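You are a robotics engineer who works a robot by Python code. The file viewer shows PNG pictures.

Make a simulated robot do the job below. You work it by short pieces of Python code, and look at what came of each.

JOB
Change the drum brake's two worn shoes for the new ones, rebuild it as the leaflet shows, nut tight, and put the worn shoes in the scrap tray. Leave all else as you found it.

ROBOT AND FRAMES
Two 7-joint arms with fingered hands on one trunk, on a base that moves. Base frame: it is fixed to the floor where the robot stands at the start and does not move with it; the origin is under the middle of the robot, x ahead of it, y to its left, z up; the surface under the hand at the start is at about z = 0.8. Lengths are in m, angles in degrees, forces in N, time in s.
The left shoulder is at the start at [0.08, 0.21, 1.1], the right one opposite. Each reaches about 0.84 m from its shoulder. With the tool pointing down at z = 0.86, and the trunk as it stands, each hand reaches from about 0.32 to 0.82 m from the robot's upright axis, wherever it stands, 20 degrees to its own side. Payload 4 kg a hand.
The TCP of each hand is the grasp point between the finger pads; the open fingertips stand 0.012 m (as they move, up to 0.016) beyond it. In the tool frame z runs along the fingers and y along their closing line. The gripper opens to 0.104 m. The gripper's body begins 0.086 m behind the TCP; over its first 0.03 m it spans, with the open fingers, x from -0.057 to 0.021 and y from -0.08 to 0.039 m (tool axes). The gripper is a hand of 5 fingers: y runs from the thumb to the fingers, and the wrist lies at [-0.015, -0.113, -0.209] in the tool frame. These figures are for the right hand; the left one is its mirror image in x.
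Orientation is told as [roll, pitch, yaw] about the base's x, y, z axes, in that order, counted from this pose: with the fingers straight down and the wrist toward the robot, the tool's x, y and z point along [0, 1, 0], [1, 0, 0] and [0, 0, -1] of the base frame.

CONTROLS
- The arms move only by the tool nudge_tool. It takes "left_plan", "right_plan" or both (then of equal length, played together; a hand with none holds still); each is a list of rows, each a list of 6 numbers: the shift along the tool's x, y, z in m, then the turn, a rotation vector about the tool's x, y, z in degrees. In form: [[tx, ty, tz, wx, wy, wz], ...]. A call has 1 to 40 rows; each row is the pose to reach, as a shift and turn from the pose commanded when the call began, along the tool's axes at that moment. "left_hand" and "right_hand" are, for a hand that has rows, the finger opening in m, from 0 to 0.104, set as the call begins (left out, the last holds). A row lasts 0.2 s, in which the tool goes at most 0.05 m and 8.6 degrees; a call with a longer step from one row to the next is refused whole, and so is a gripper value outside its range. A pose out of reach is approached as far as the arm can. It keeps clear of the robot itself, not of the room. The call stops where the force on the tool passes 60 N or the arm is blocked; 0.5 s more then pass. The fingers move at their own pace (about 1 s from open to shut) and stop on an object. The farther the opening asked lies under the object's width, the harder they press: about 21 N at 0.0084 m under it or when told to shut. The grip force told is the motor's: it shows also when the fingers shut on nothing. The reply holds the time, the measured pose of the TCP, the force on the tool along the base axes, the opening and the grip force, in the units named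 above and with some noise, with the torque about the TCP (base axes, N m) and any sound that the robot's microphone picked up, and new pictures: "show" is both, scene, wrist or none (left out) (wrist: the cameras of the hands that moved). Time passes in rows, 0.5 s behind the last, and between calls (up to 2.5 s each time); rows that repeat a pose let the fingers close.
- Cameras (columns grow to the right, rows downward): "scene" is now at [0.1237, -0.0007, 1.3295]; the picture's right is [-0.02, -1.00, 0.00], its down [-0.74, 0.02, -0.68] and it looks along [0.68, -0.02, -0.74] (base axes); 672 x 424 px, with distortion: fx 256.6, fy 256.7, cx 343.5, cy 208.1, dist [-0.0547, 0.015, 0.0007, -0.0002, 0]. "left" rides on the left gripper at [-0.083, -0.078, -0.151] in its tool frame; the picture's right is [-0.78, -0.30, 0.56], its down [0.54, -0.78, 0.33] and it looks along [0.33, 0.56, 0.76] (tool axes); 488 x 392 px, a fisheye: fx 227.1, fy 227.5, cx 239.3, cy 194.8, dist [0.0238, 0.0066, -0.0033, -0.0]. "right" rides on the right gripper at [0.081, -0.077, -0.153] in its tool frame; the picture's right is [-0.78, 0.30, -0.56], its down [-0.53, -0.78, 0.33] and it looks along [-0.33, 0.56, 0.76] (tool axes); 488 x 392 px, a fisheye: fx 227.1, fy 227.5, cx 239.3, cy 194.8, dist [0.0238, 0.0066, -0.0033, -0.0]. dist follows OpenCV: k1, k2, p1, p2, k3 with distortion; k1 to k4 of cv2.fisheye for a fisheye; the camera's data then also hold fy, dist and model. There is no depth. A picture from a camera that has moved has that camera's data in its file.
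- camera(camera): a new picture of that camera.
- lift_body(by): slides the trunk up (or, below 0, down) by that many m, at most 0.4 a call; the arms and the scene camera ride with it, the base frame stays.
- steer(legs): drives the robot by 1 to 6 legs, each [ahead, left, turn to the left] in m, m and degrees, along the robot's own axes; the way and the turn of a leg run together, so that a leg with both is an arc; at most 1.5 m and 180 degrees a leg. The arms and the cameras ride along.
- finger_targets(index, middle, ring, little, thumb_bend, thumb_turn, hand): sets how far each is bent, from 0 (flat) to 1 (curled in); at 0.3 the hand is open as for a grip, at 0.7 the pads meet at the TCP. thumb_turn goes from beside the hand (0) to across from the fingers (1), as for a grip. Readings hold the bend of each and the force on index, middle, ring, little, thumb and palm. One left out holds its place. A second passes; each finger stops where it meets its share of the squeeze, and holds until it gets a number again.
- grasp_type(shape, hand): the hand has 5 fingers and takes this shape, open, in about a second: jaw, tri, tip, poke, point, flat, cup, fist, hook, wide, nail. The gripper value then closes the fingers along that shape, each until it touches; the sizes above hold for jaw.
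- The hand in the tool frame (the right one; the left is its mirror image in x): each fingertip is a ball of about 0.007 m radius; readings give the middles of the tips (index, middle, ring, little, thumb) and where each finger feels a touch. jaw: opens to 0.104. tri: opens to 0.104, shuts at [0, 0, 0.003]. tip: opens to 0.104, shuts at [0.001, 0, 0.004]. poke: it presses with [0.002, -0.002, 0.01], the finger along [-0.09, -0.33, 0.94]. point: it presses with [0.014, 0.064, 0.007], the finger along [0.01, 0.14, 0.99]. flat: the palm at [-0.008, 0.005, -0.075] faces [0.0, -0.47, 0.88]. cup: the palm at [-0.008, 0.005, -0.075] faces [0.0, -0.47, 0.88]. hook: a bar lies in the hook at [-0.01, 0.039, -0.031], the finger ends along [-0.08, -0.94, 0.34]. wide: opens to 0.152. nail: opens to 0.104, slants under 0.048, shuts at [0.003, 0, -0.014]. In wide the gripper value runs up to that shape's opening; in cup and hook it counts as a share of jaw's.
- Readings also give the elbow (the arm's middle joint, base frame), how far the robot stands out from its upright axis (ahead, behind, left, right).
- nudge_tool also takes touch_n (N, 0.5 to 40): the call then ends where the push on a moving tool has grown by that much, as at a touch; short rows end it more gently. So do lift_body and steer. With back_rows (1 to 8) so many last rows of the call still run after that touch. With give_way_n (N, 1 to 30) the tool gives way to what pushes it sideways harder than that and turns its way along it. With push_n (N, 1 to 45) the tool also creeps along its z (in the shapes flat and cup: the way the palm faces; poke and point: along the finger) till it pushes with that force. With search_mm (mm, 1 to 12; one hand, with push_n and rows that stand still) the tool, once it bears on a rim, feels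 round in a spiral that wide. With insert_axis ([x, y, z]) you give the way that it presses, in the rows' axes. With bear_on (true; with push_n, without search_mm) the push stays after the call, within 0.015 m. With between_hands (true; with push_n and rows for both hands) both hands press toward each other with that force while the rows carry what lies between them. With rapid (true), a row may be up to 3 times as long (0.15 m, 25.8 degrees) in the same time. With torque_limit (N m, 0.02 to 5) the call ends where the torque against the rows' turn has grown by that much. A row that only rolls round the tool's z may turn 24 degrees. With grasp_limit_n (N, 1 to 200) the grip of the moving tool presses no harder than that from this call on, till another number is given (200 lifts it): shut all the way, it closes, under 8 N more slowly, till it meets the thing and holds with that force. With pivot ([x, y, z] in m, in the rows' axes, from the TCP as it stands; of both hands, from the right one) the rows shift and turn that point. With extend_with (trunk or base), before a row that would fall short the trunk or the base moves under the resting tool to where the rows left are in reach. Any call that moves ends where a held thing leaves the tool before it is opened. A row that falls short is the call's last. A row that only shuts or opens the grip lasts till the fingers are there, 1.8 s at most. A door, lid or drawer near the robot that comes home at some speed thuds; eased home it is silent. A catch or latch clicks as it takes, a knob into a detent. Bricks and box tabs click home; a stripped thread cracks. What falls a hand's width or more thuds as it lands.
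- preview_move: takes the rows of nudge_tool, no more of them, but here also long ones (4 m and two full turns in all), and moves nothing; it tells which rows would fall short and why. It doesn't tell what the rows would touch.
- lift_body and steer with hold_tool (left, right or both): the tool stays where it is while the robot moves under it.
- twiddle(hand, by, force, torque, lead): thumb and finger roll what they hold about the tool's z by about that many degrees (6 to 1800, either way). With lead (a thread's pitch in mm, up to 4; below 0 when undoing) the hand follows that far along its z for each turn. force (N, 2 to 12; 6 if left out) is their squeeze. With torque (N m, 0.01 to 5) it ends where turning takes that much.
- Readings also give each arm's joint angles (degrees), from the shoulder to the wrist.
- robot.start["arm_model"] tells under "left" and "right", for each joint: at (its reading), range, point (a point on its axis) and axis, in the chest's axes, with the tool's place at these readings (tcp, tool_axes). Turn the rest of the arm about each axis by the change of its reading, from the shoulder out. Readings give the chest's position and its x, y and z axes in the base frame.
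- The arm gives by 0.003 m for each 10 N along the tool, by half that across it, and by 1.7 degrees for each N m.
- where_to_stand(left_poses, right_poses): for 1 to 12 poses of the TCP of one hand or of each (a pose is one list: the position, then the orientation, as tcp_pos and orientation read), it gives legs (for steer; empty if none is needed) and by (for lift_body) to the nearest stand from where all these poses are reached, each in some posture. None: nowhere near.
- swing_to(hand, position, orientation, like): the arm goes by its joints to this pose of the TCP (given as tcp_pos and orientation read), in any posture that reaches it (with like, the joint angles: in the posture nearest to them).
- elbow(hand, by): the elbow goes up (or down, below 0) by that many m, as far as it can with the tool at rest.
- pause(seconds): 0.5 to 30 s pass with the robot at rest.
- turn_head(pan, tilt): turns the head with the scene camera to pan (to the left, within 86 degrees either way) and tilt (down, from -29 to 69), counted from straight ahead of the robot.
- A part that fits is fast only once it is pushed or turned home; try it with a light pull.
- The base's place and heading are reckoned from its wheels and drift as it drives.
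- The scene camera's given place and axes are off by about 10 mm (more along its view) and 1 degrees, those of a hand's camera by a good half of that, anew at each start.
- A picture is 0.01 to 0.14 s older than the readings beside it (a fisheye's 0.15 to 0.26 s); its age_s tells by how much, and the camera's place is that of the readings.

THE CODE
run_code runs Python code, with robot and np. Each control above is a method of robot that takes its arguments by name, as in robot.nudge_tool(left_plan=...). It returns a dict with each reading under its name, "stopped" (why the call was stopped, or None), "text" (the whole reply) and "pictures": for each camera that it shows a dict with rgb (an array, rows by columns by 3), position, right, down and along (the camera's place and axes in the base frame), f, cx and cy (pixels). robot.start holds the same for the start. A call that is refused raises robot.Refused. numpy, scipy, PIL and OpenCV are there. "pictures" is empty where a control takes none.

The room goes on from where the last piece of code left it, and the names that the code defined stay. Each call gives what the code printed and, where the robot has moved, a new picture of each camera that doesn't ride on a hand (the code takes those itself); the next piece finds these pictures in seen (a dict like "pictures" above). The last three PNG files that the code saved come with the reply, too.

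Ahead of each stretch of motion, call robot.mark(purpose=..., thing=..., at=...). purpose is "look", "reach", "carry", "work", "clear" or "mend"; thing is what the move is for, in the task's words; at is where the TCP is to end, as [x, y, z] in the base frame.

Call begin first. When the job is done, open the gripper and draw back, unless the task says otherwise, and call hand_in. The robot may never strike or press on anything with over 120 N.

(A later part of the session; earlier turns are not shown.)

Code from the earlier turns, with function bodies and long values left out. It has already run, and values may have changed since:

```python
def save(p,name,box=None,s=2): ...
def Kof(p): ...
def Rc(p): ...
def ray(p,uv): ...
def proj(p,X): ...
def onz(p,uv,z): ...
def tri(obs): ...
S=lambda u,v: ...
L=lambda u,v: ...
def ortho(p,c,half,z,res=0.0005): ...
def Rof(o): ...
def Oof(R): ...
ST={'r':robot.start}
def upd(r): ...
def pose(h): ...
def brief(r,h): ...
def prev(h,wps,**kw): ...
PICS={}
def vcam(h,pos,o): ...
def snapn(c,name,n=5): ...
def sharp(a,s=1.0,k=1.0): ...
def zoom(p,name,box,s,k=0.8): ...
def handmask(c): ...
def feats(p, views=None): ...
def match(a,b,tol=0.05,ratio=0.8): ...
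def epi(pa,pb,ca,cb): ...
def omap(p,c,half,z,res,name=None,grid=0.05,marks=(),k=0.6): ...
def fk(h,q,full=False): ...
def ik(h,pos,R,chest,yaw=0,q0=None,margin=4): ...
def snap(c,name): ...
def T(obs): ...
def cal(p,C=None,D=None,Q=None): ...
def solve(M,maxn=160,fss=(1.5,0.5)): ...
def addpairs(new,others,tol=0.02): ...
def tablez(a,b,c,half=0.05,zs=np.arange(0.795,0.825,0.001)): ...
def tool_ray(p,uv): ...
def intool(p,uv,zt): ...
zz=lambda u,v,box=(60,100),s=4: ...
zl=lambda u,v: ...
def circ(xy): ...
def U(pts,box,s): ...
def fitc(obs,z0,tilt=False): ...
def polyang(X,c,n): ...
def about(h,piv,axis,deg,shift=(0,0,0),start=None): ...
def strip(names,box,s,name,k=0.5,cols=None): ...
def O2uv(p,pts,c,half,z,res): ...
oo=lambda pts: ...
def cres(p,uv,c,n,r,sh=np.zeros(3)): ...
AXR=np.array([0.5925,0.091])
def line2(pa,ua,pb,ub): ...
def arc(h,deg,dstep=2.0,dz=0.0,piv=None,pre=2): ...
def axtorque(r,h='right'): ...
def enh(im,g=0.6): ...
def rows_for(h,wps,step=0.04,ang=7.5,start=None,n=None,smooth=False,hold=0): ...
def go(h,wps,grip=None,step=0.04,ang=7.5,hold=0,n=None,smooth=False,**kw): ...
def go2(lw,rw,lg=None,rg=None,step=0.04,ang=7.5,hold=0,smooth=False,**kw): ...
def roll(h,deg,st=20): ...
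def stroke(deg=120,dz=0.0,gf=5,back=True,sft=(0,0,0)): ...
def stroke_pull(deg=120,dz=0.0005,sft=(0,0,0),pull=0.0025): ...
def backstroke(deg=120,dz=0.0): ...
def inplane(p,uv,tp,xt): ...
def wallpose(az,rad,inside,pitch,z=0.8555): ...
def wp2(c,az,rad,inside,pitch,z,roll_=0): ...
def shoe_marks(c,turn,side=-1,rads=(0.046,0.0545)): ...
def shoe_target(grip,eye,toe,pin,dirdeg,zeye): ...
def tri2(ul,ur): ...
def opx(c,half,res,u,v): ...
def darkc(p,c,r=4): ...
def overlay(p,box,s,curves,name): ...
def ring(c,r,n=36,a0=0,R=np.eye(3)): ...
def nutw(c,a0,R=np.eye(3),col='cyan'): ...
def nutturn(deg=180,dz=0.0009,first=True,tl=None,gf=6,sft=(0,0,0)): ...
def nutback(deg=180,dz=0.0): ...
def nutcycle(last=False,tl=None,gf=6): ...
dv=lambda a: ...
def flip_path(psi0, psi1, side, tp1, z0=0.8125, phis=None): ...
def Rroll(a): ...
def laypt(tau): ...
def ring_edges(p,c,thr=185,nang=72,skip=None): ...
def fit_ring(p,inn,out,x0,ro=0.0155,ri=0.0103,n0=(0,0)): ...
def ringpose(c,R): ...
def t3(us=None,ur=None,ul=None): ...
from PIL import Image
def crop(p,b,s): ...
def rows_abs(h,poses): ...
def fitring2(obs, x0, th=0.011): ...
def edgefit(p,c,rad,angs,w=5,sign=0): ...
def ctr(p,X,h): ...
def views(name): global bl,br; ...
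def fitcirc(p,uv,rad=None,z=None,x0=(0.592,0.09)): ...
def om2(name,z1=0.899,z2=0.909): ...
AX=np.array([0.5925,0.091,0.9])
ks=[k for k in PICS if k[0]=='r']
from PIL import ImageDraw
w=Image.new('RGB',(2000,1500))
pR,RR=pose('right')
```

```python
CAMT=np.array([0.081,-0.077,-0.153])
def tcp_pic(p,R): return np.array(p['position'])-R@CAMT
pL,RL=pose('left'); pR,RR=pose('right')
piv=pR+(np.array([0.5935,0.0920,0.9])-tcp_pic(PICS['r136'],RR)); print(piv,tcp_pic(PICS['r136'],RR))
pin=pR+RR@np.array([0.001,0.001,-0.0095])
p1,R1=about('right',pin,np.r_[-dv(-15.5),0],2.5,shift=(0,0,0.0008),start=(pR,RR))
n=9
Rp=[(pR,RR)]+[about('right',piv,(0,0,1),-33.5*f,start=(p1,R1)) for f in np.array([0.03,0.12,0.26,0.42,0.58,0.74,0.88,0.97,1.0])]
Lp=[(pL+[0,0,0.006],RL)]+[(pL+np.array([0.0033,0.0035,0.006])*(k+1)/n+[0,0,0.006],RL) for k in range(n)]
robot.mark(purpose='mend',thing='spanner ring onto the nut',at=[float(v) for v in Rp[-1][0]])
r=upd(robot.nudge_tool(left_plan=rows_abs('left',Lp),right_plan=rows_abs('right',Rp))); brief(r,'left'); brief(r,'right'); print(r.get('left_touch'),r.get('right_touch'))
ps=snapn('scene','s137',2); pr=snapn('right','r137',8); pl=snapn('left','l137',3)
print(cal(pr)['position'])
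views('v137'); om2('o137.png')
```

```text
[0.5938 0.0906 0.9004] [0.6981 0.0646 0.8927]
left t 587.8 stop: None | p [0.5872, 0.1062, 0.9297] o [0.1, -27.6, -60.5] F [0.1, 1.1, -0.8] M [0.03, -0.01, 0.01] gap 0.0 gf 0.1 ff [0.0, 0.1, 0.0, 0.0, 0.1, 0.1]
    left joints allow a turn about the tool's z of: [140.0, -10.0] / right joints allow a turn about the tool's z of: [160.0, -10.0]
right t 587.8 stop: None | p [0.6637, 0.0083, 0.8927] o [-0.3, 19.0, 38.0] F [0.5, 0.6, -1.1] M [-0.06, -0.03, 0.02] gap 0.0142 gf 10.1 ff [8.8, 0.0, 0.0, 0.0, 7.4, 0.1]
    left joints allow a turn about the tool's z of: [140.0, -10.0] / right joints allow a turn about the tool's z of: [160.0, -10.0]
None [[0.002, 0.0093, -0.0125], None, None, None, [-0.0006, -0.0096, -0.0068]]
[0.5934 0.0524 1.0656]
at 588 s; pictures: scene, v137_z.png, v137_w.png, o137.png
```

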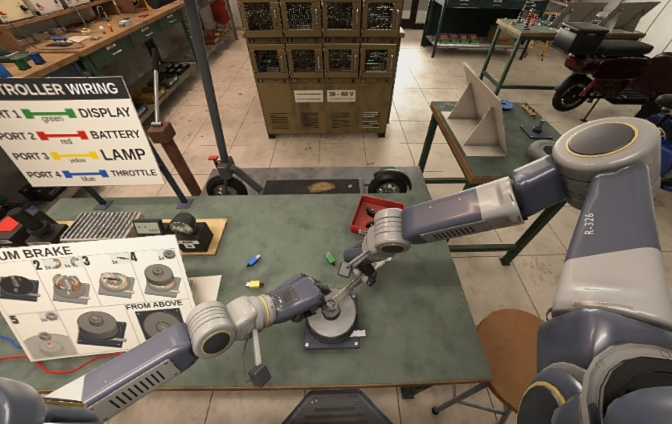

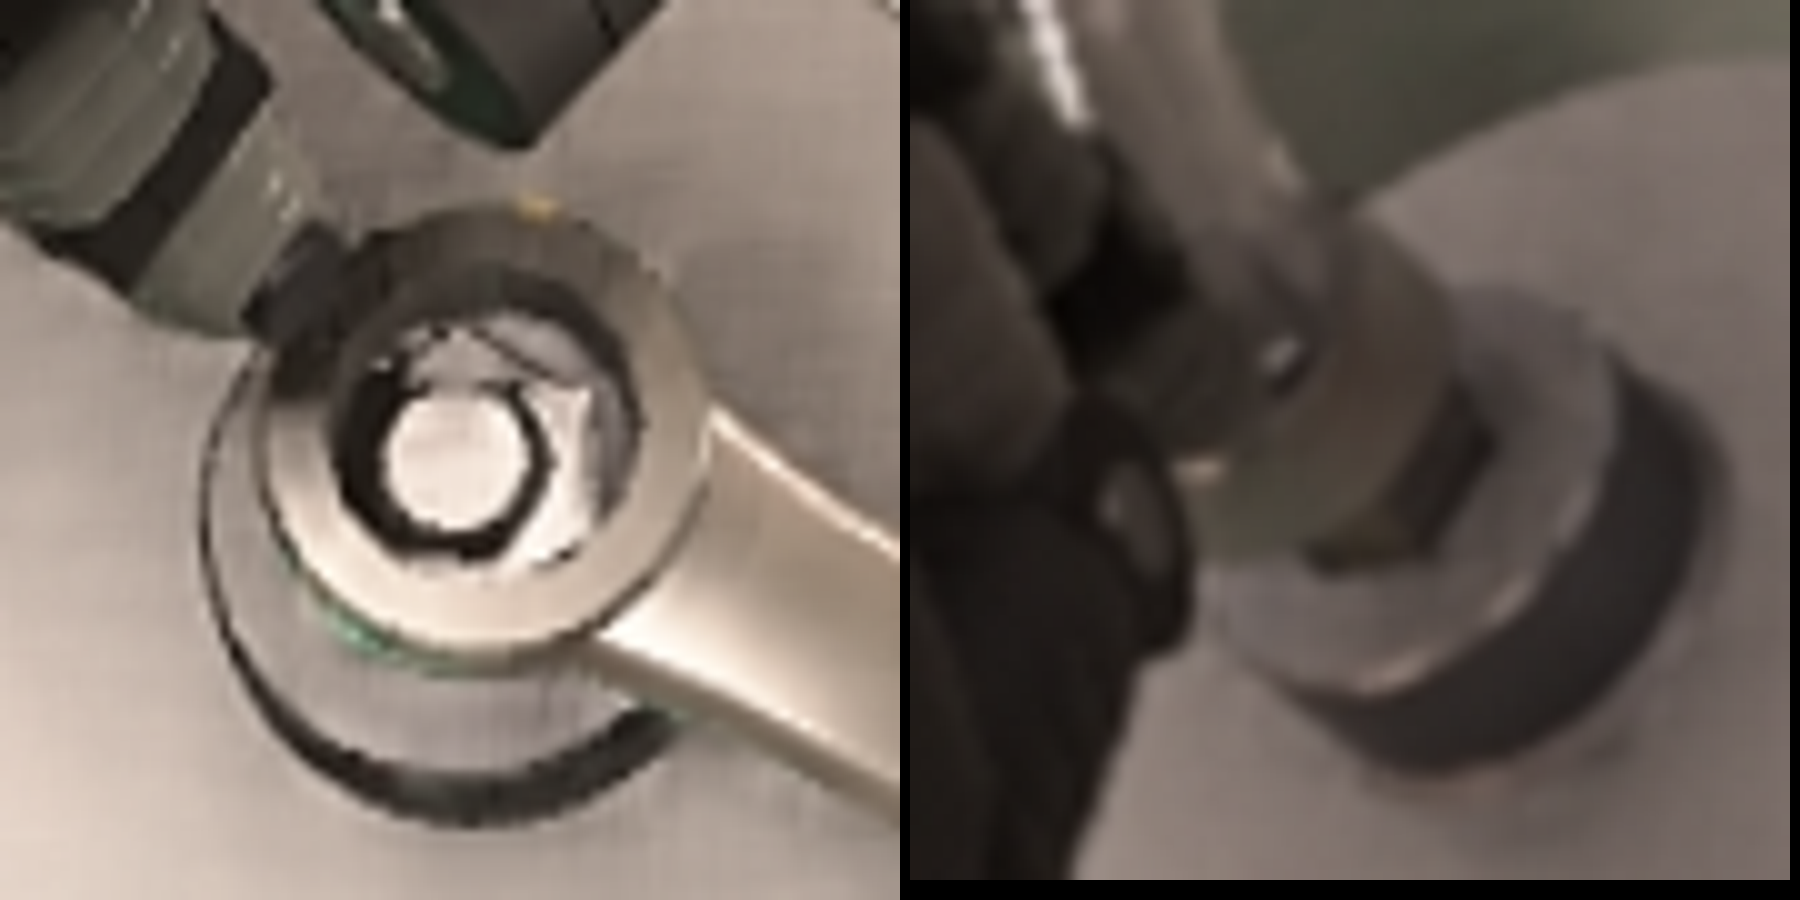

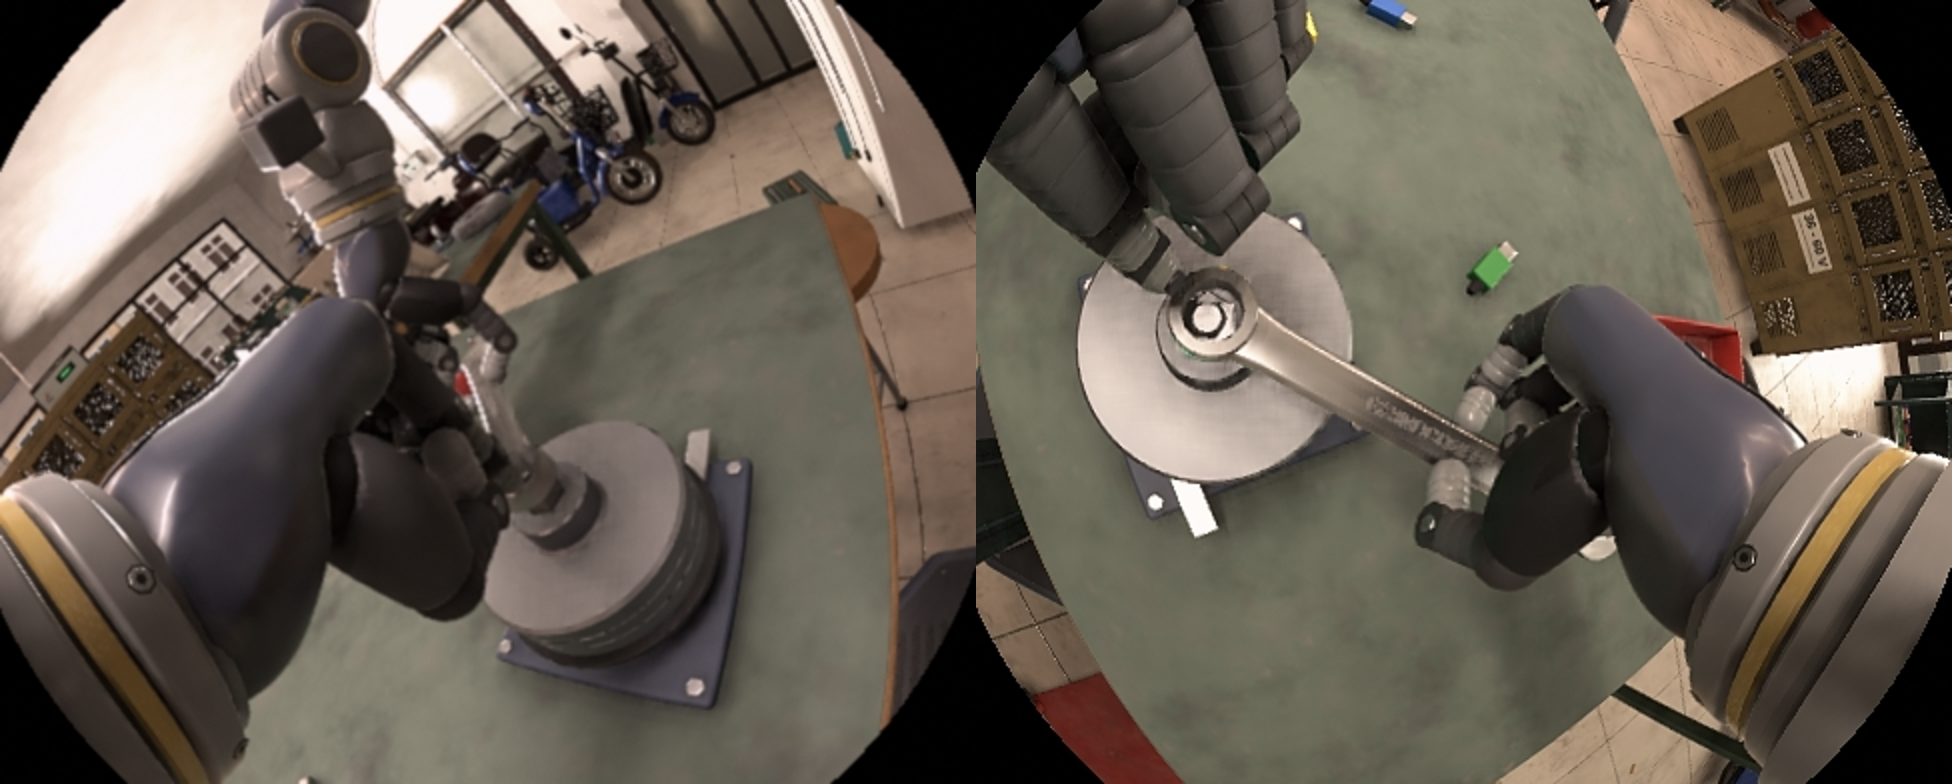

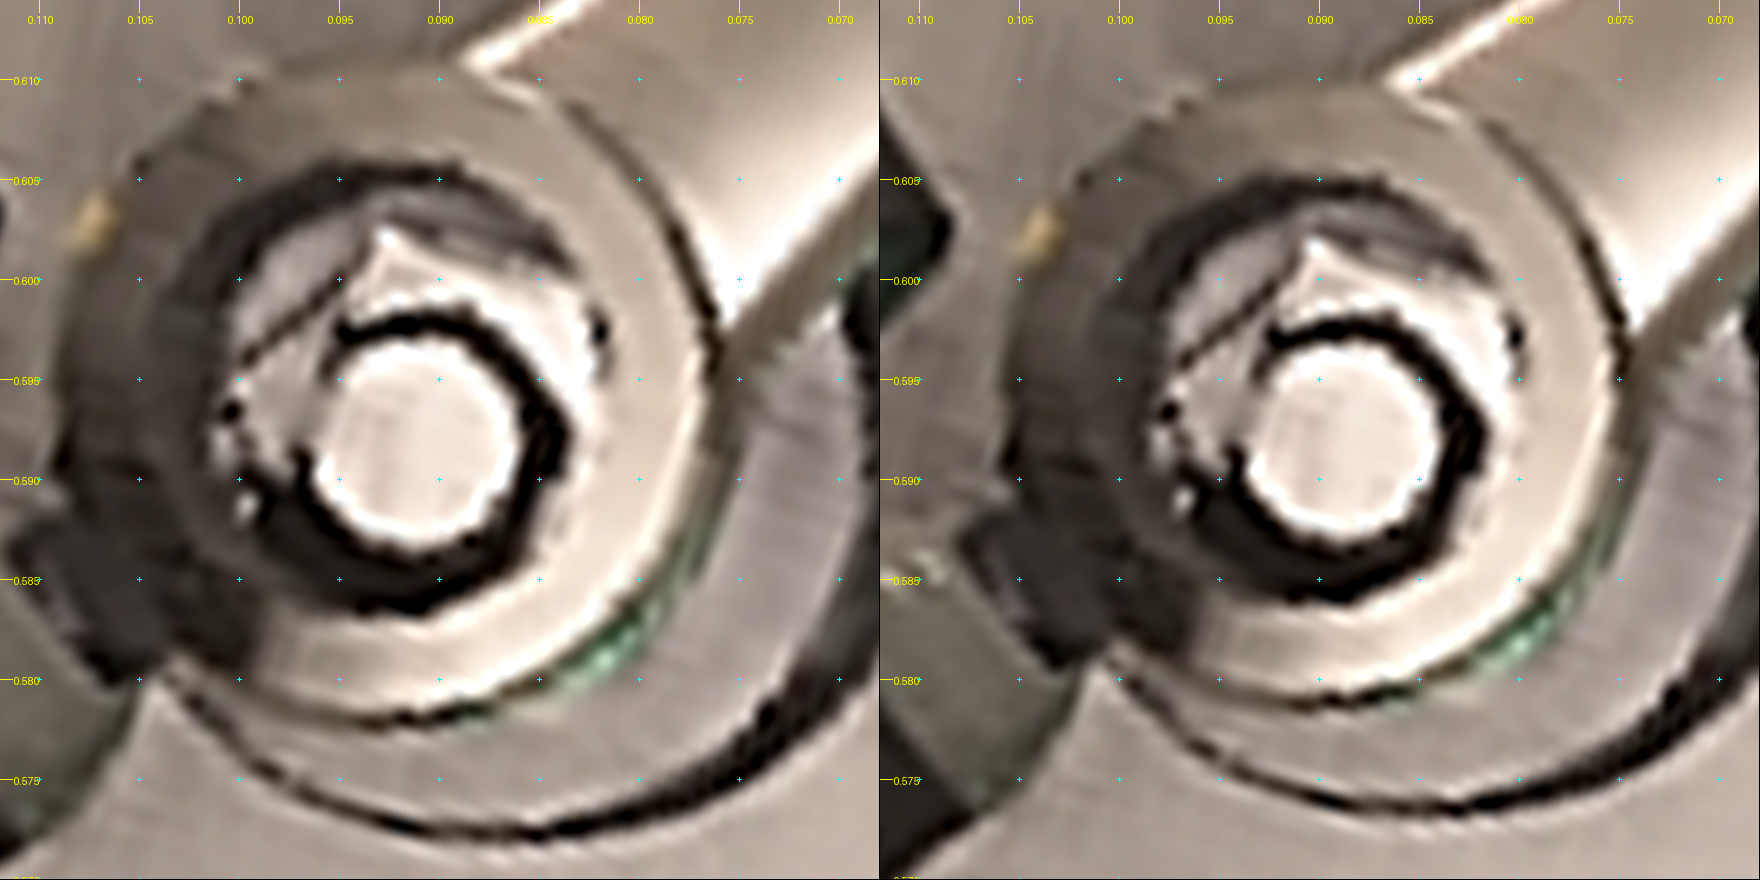

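```python
robot.mark(purpose='work',thing='spanner ring onto the nut',at=[0.661,0.009,0.892])
pL,RL=pose('left'); pR,RR=pose('right'); n=3
Rp=[(pR+np.array([-0.0026,0.0005,-0.0004])*(k+1)/n,RR) for k in range(n)]
Lp=[(pL+np.array([0.0005,-0.0027,-0.004])*(k+1)/n,RL) for k in range(n)]
r=upd(robot.nudge_tool(left_plan=rows_abs('left',Lp),right_plan=rows_abs('right',Rp))); brief(r,'left'); brief(r,'right'); print(r.get('left_touch'),r.get('right_touch'))
ps=snapn('scene','s138',2); pr=snapn('right','r138',8); pl=snapn('left','l138',3)
print(cal(pr)['position'])
views('v138'); om2('o138.png')
```

```text
left t 588.6 stop: None | p [0.586, 0.1019, 0.925] o [0.1, -27.6, -60.5] F [-0.1, -0.2, -0.9] M [0.01, 0.01, -0.04] gap 0.0 gf 0.0 ff [0.1, 0.0, 0.0, 0.0, 0.0, 0.0]
    left joints allow a turn about the tool's z of: [150.0, -10.0] / right joints allow a turn about the tool's z of: [160.0, -10.0]
right t 588.6 stop: None | p [0.6623, 0.0091, 0.8901] o [-0.1, 19.1, 37.9] F [-0.2, -0.2, -2.0] M [-0.01, 0.02, 0.01] gap 0.0142 gf 10.0 ff [8.9, 0.1, 0.0, 0.0, 7.4, 0.1]
    left joints allow a turn about the tool's z of: [150.0, -10.0] / right joints allow a turn about the tool's z of: [160.0, -10.0]
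None [[0.0015, 0.01, -0.0114], None, None, None, [0.0001, -0.0093, -0.0069]]
[0.5911 0.0545 1.0637]
at 589 s; pictures: scene, v138_z.png, v138_w.png, o138.png
```

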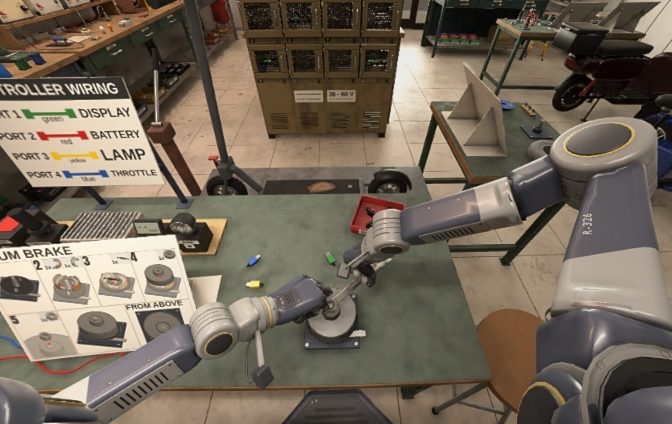

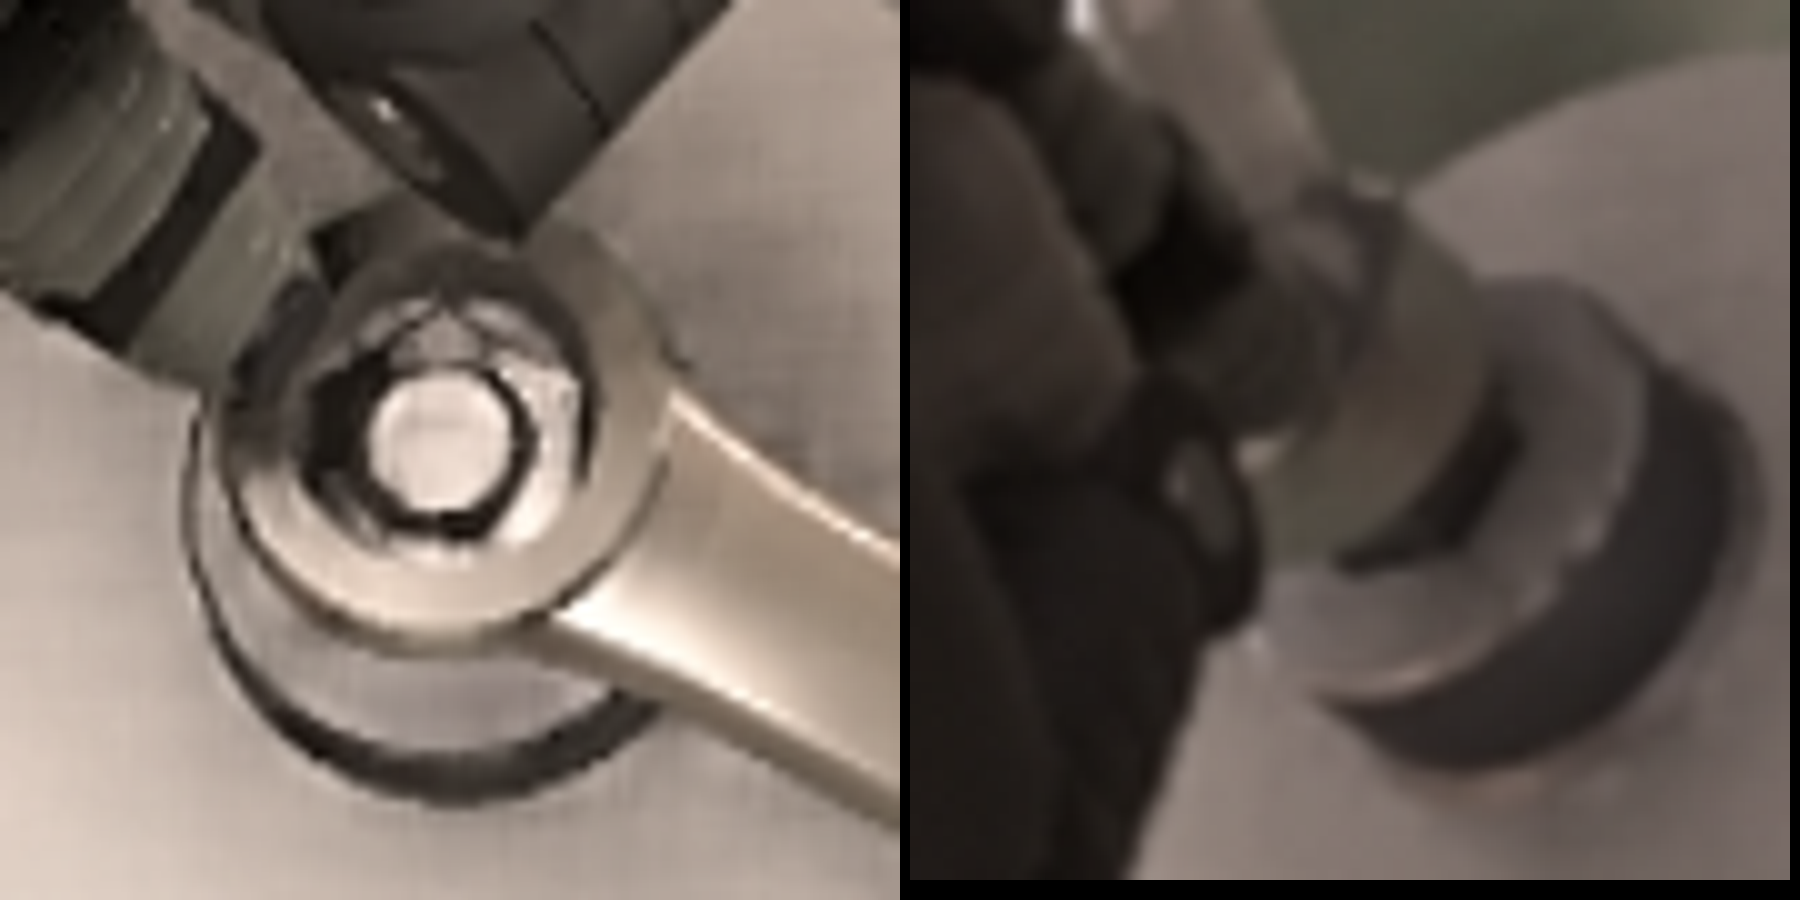

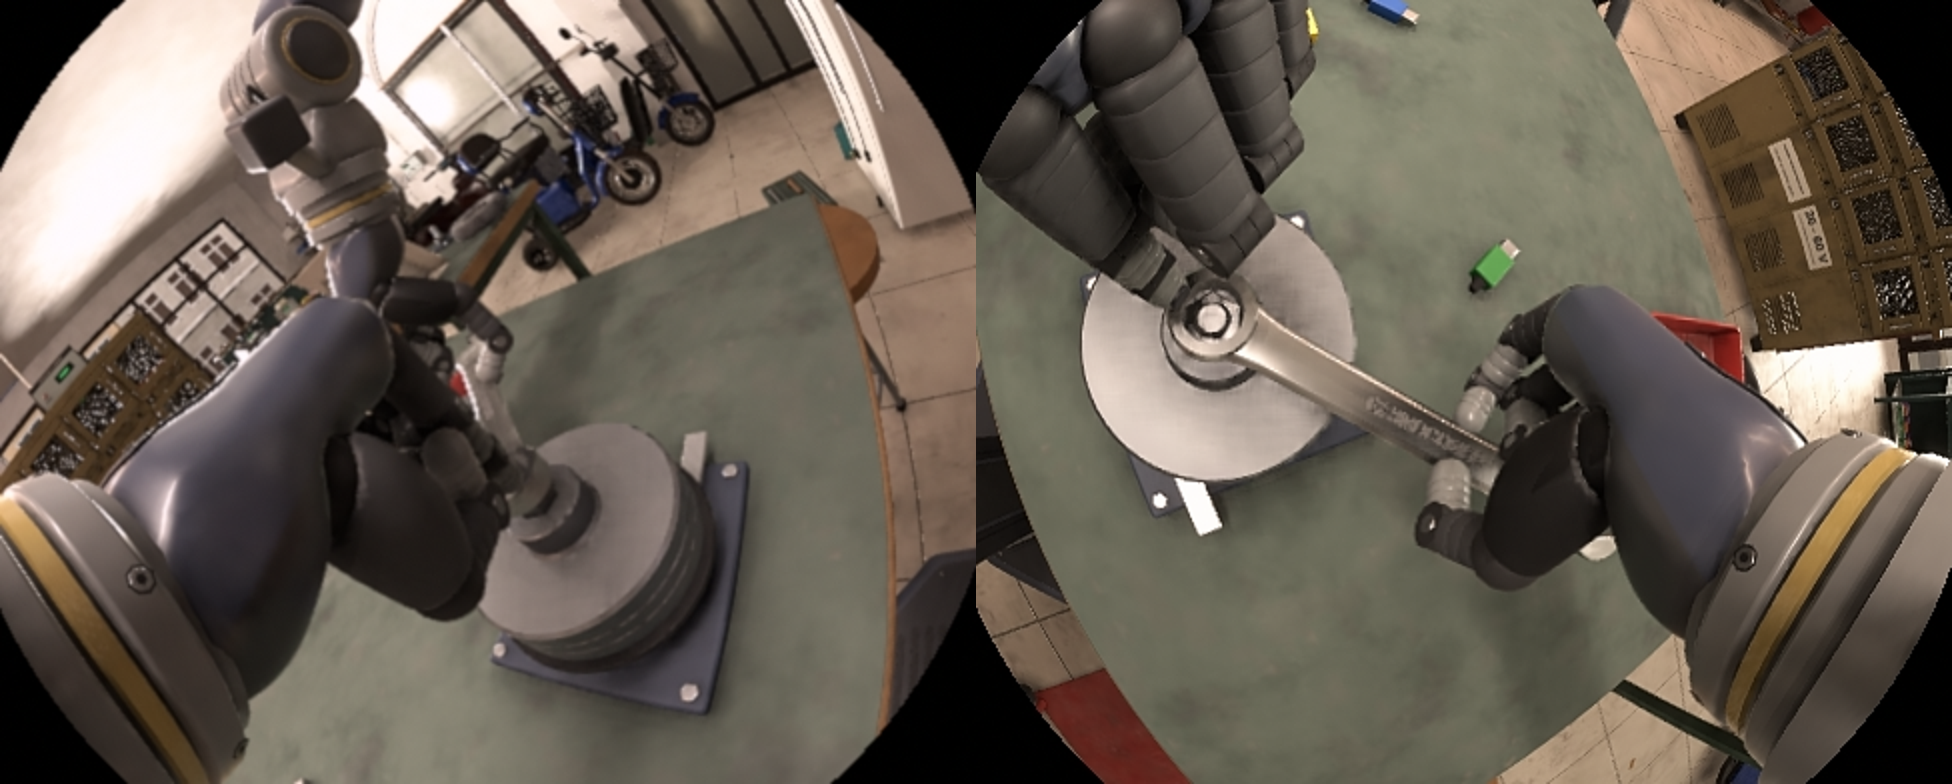

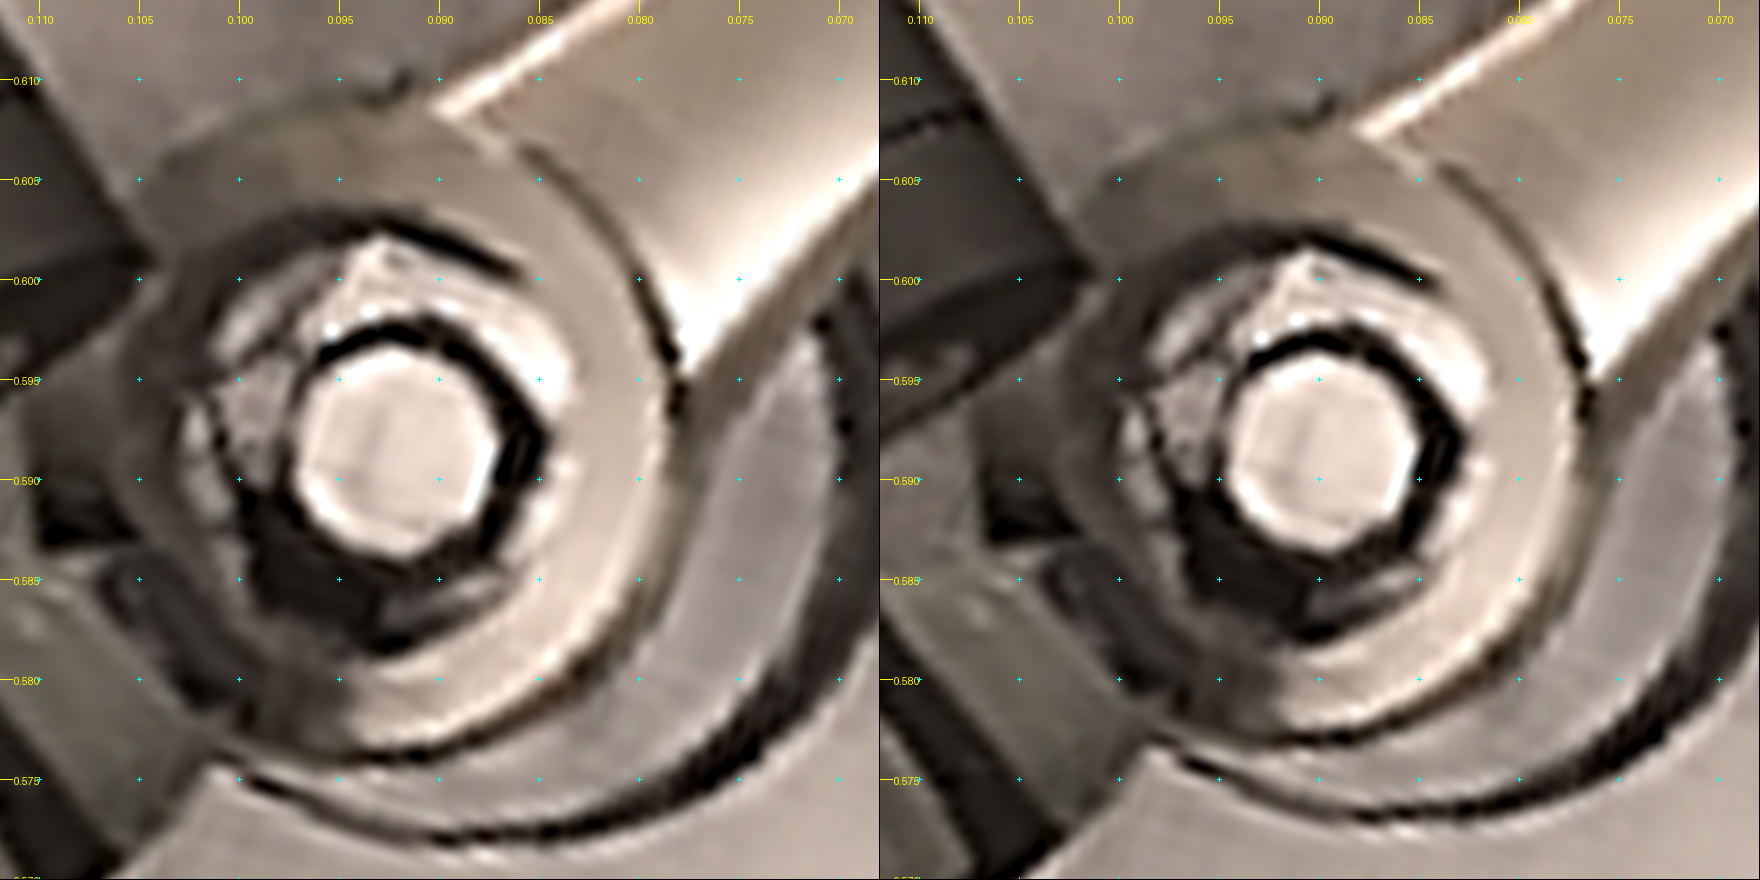

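```python
pL,RL=pose('left'); pR,RR=pose('right')
d=np.array([-0.0011,-0.0008,0.0])
zl=[0,0,-0.0015,-0.003,-0.0045,-0.006,-0.0075,-0.009,-0.0105,-0.012,-0.0135,-0.015]
zr=[0,0,0,0,0,-0.001,-0.002,-0.0035,-0.005,-0.006,-0.007,-0.008]
Lp=[(pL+[0,0,z],RL) for z in zl]; Rp=[(pR+d+[0,0,z],RR) for z in zr]
r=upd(robot.nudge_tool(left_plan=rows_abs('left',Lp),right_plan=rows_abs('right',Rp),touch_n=7)); brief(r,'left'); brief(r,'right'); print(r.get('left_touch'),r.get('right_touch'))
ps=snapn('scene','s139',2); pr=snapn('right','r139',8); pl=snapn('left','l139',3)
print(cal(pr)['position'])
views('v139'); om2('o139.png')
```

```text
left t 591.0 stop: stopped in row 9 (left hand): the force on the tool changed by as much as was asked; the commanded pose now lies on the row's line, as far along as the tool got | p [0.5871, 0.1026, 0.921] o [0.2, -28.1, -60.3] F [-0.8, 1.1, 3.4] M [0.0, -0.02, -0.01] gap 0.0 gf 0.0 ff [2.5, 0.1, 0.0, 0.0, 0.0, 0.1]
    left joints allow a turn about the tool's z of: [160.0, -10.0] / right joints allow a turn about the tool's z of: [160.0, -10.0] / stopped in row 9 (left hand): the force on the tool changed by as much as was asked; the commanded pose now lies on the row's line, as far along as the tool got
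right t 591.0 stop: stopped in row 9 (left hand): the force on the tool changed by as much as was asked; the commanded pose now lies on the row's line, as far along as the tool got | p [0.6619, 0.0095, 0.8898] o [-0.2, 18.9, 37.9] F [0.6, 0.0, -1.4] M [0.02, -0.01, -0.01] gap 0.0146 gf 9.9 ff [9.3, 0.1, 0.0, 0.0, 8.5, 0.1]
    left joints allow a turn about the tool's z of: [160.0, -10.0] / right joints allow a turn about the tool's z of: [160.0, -10.0] / stopped in row 9 (left hand): the force on the tool changed by as much as was asked; the commanded pose now lies on the row's line, as far along as the tool got
[[-0.0028, -0.0032, 0.0068], None, None, None, None] [[0.002, 0.0098, -0.0126], None, None, None, [-0.0008, -0.008, -0.0088]]
[0.5901 0.0553 1.0617]
at 591 s; pictures: scene, v139_z.png, v139_w.png, o139.png
```

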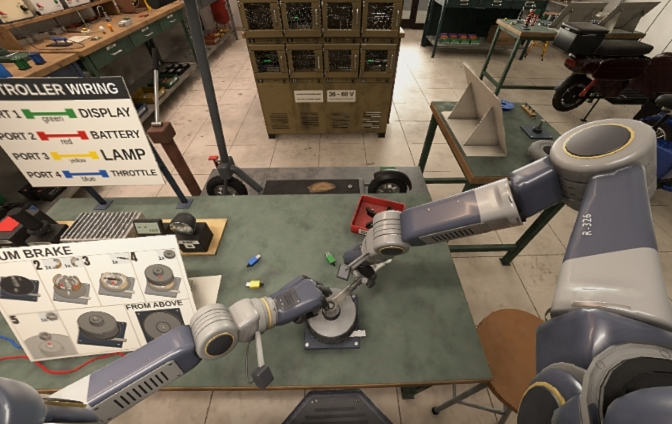

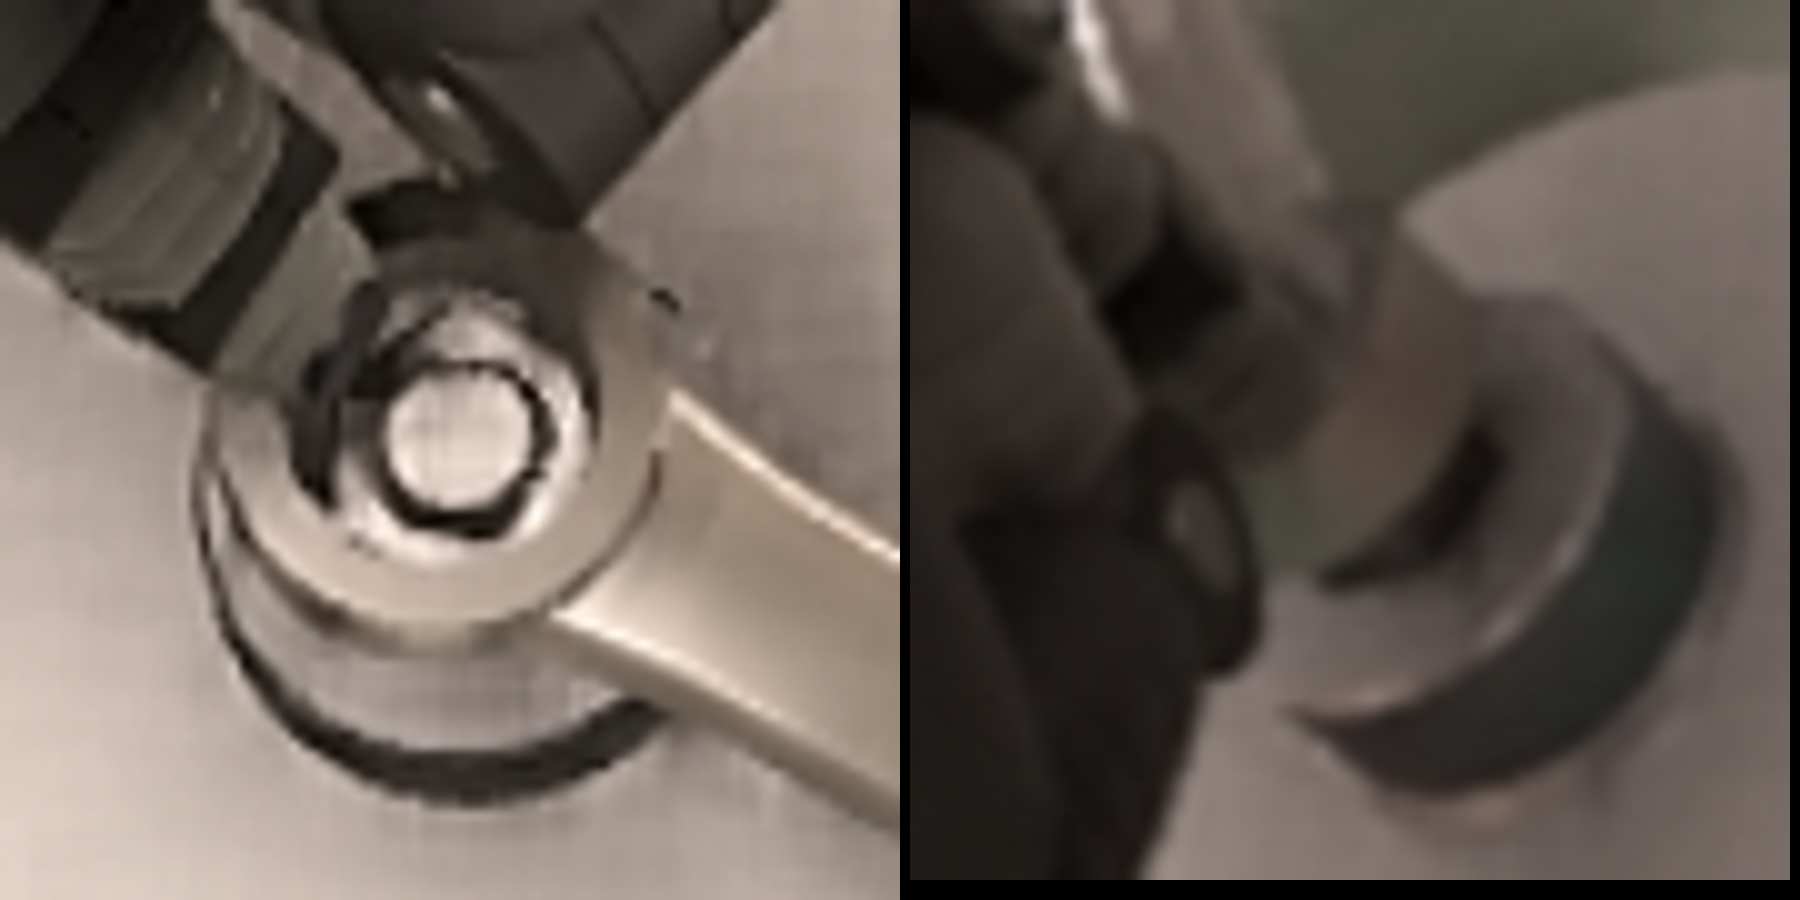

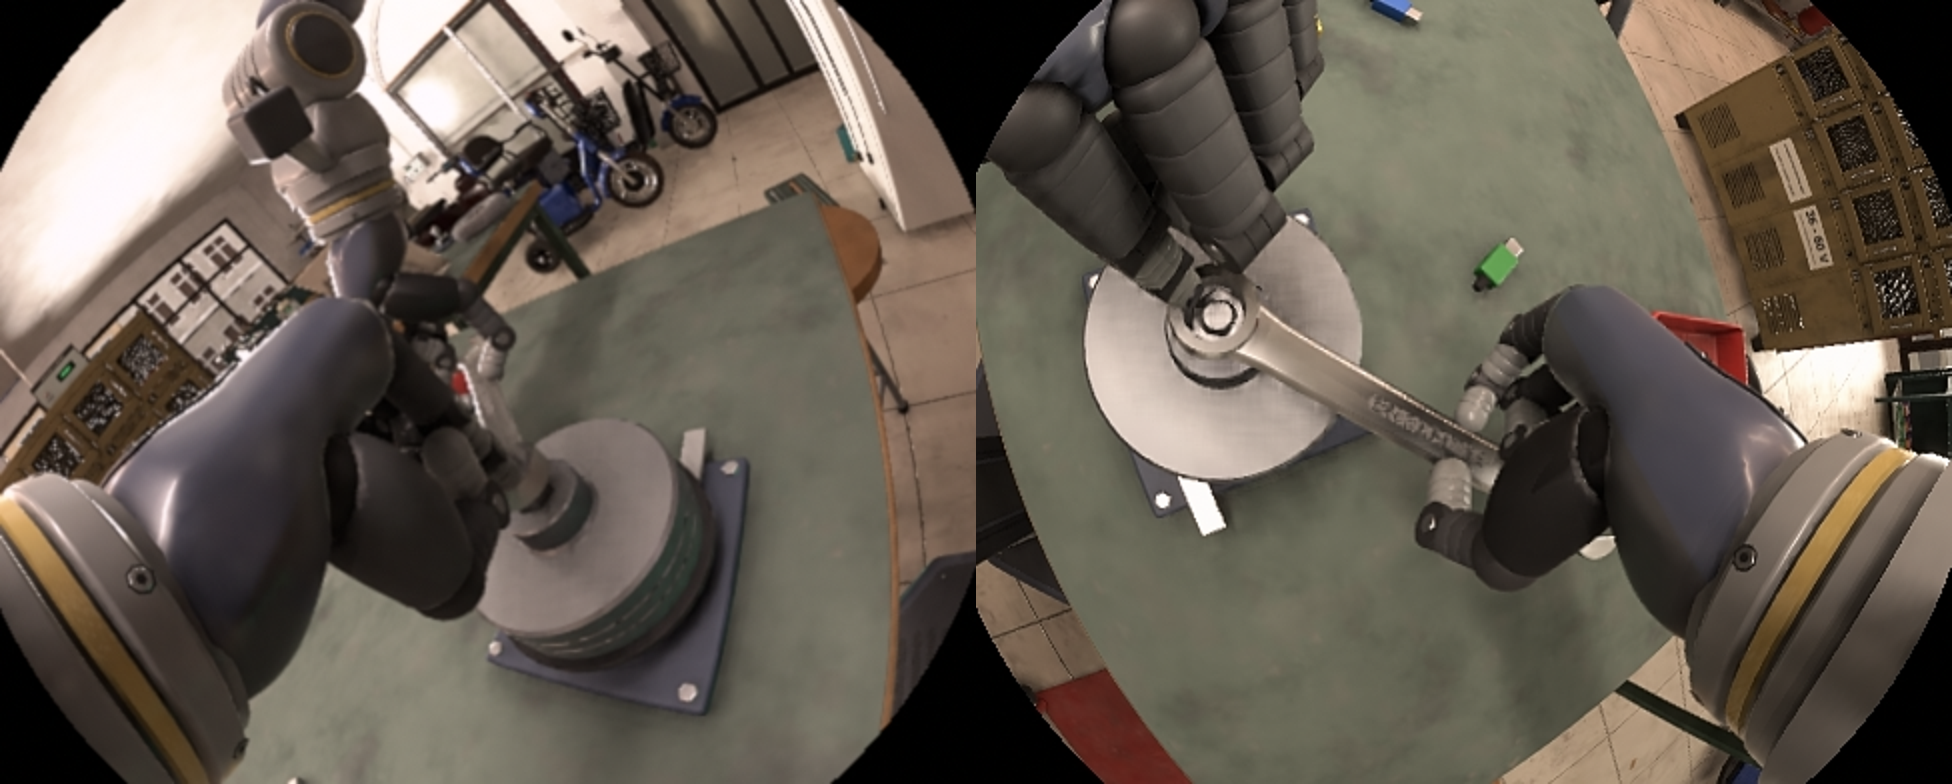

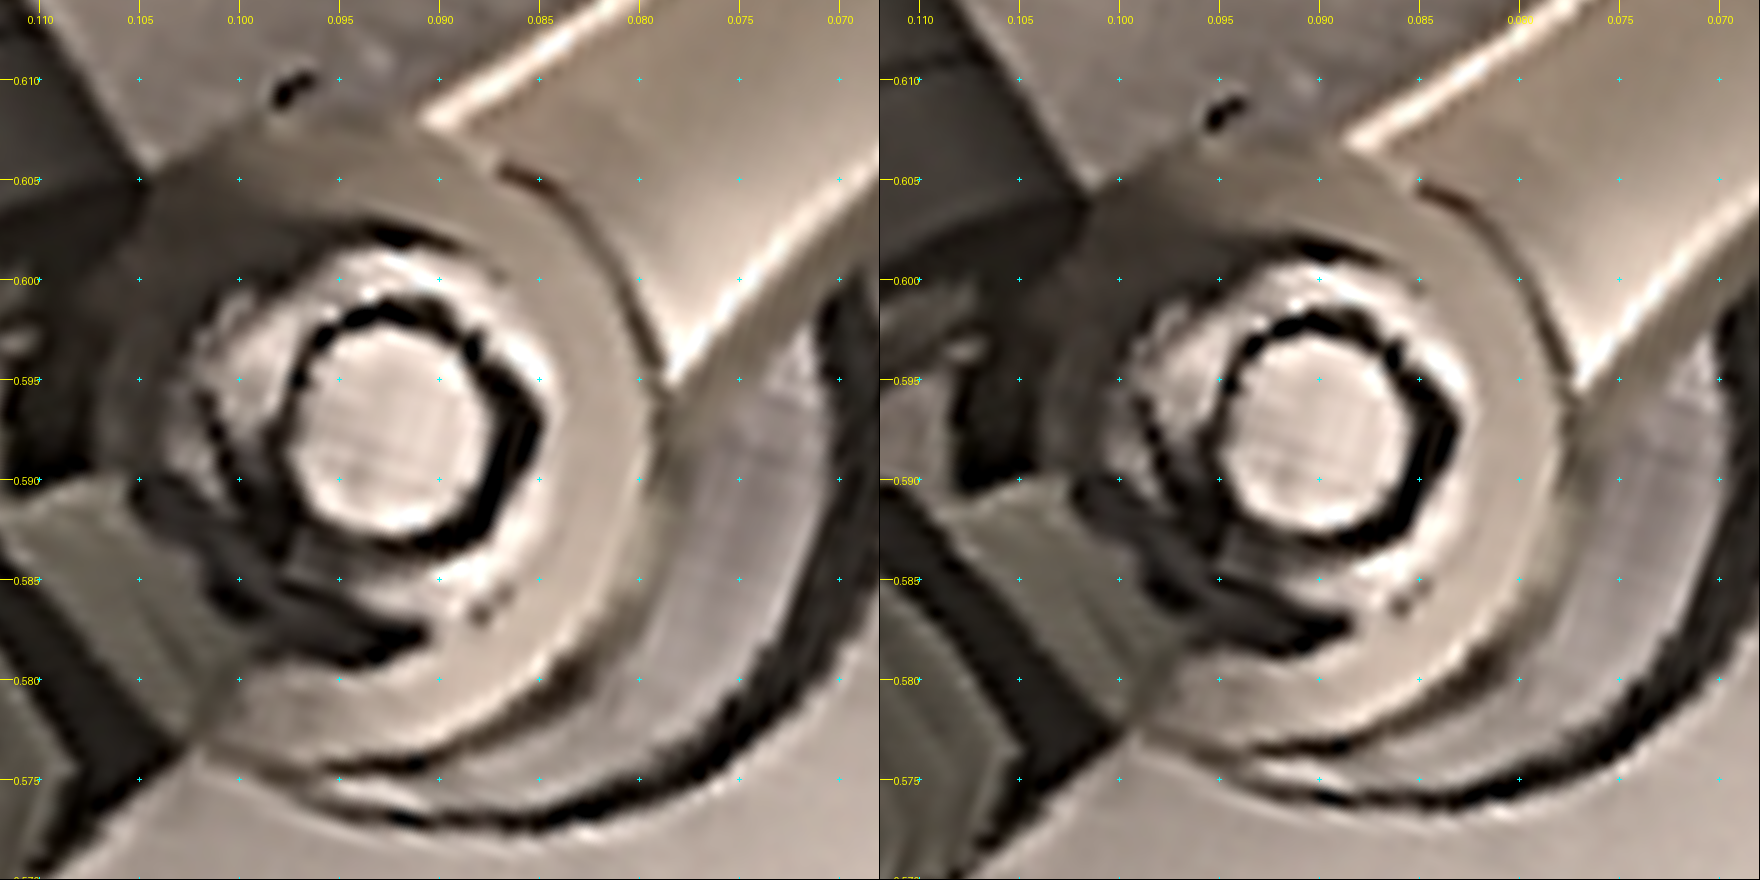

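```python
pL,RL=pose('left'); pR,RR=pose('right'); n=7
d=np.array([0.0002,-0.0018,0.0])
Lp=[(pL+d*(k+1)/n+[0,0,-0.0007*min(1,(k+1)/3)],RL) for k in range(n)]; Rp=[(pR+d*(k+1)/n+[0,0,0.002*min(1,(k+1)/3)],RR) for k in range(n)]
r=upd(robot.nudge_tool(left_plan=rows_abs('left',Lp),right_plan=rows_abs('right',Rp))); brief(r,'left'); brief(r,'right'); print(r.get('left_touch'),r.get('right_touch'))
ps=snapn('scene','s140',2); pr=snapn('right','r140',8); pl=snapn('left','l140',3)
print(cal(pr)['position'])
views('v140'); om2('o140.png')
```

```text
left t 592.7 stop: None | p [0.5881, 0.1008, 0.9218] o [0.3, -27.7, -60.4] F [-0.1, -1.4, 0.4] M [0.04, -0.03, 0.0] gap 0.0 gf 0.1 ff [0.9, 0.0, 0.0, 0.0, 0.0, 0.1]
    left joints allow a turn about the tool's z of: [160.0, -10.0] / right joints allow a turn about the tool's z of: [160.0, -10.0]
right t 592.7 stop: None | p [0.6618, 0.0066, 0.8909] o [-0.3, 19.0, 38.0] F [-1.8, 1.0, -1.7] M [0.0, -0.05, -0.04] gap 0.0146 gf 9.9 ff [9.1, 0.0, 0.1, 0.0, 8.4, 0.1]
    left joints allow a turn about the tool's z of: [160.0, -10.0] / right joints allow a turn about the tool's z of: [160.0, -10.0]
[[-0.0032, -0.0016, 0.0082], None, None, None, None] [[0.0022, 0.0103, -0.0129], None, None, None, [-0.0003, -0.0089, -0.0075]]
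[0.5908 0.0516 1.0641]
at 593 s; pictures: scene, v140_z.png, v140_w.png, o140.png
```

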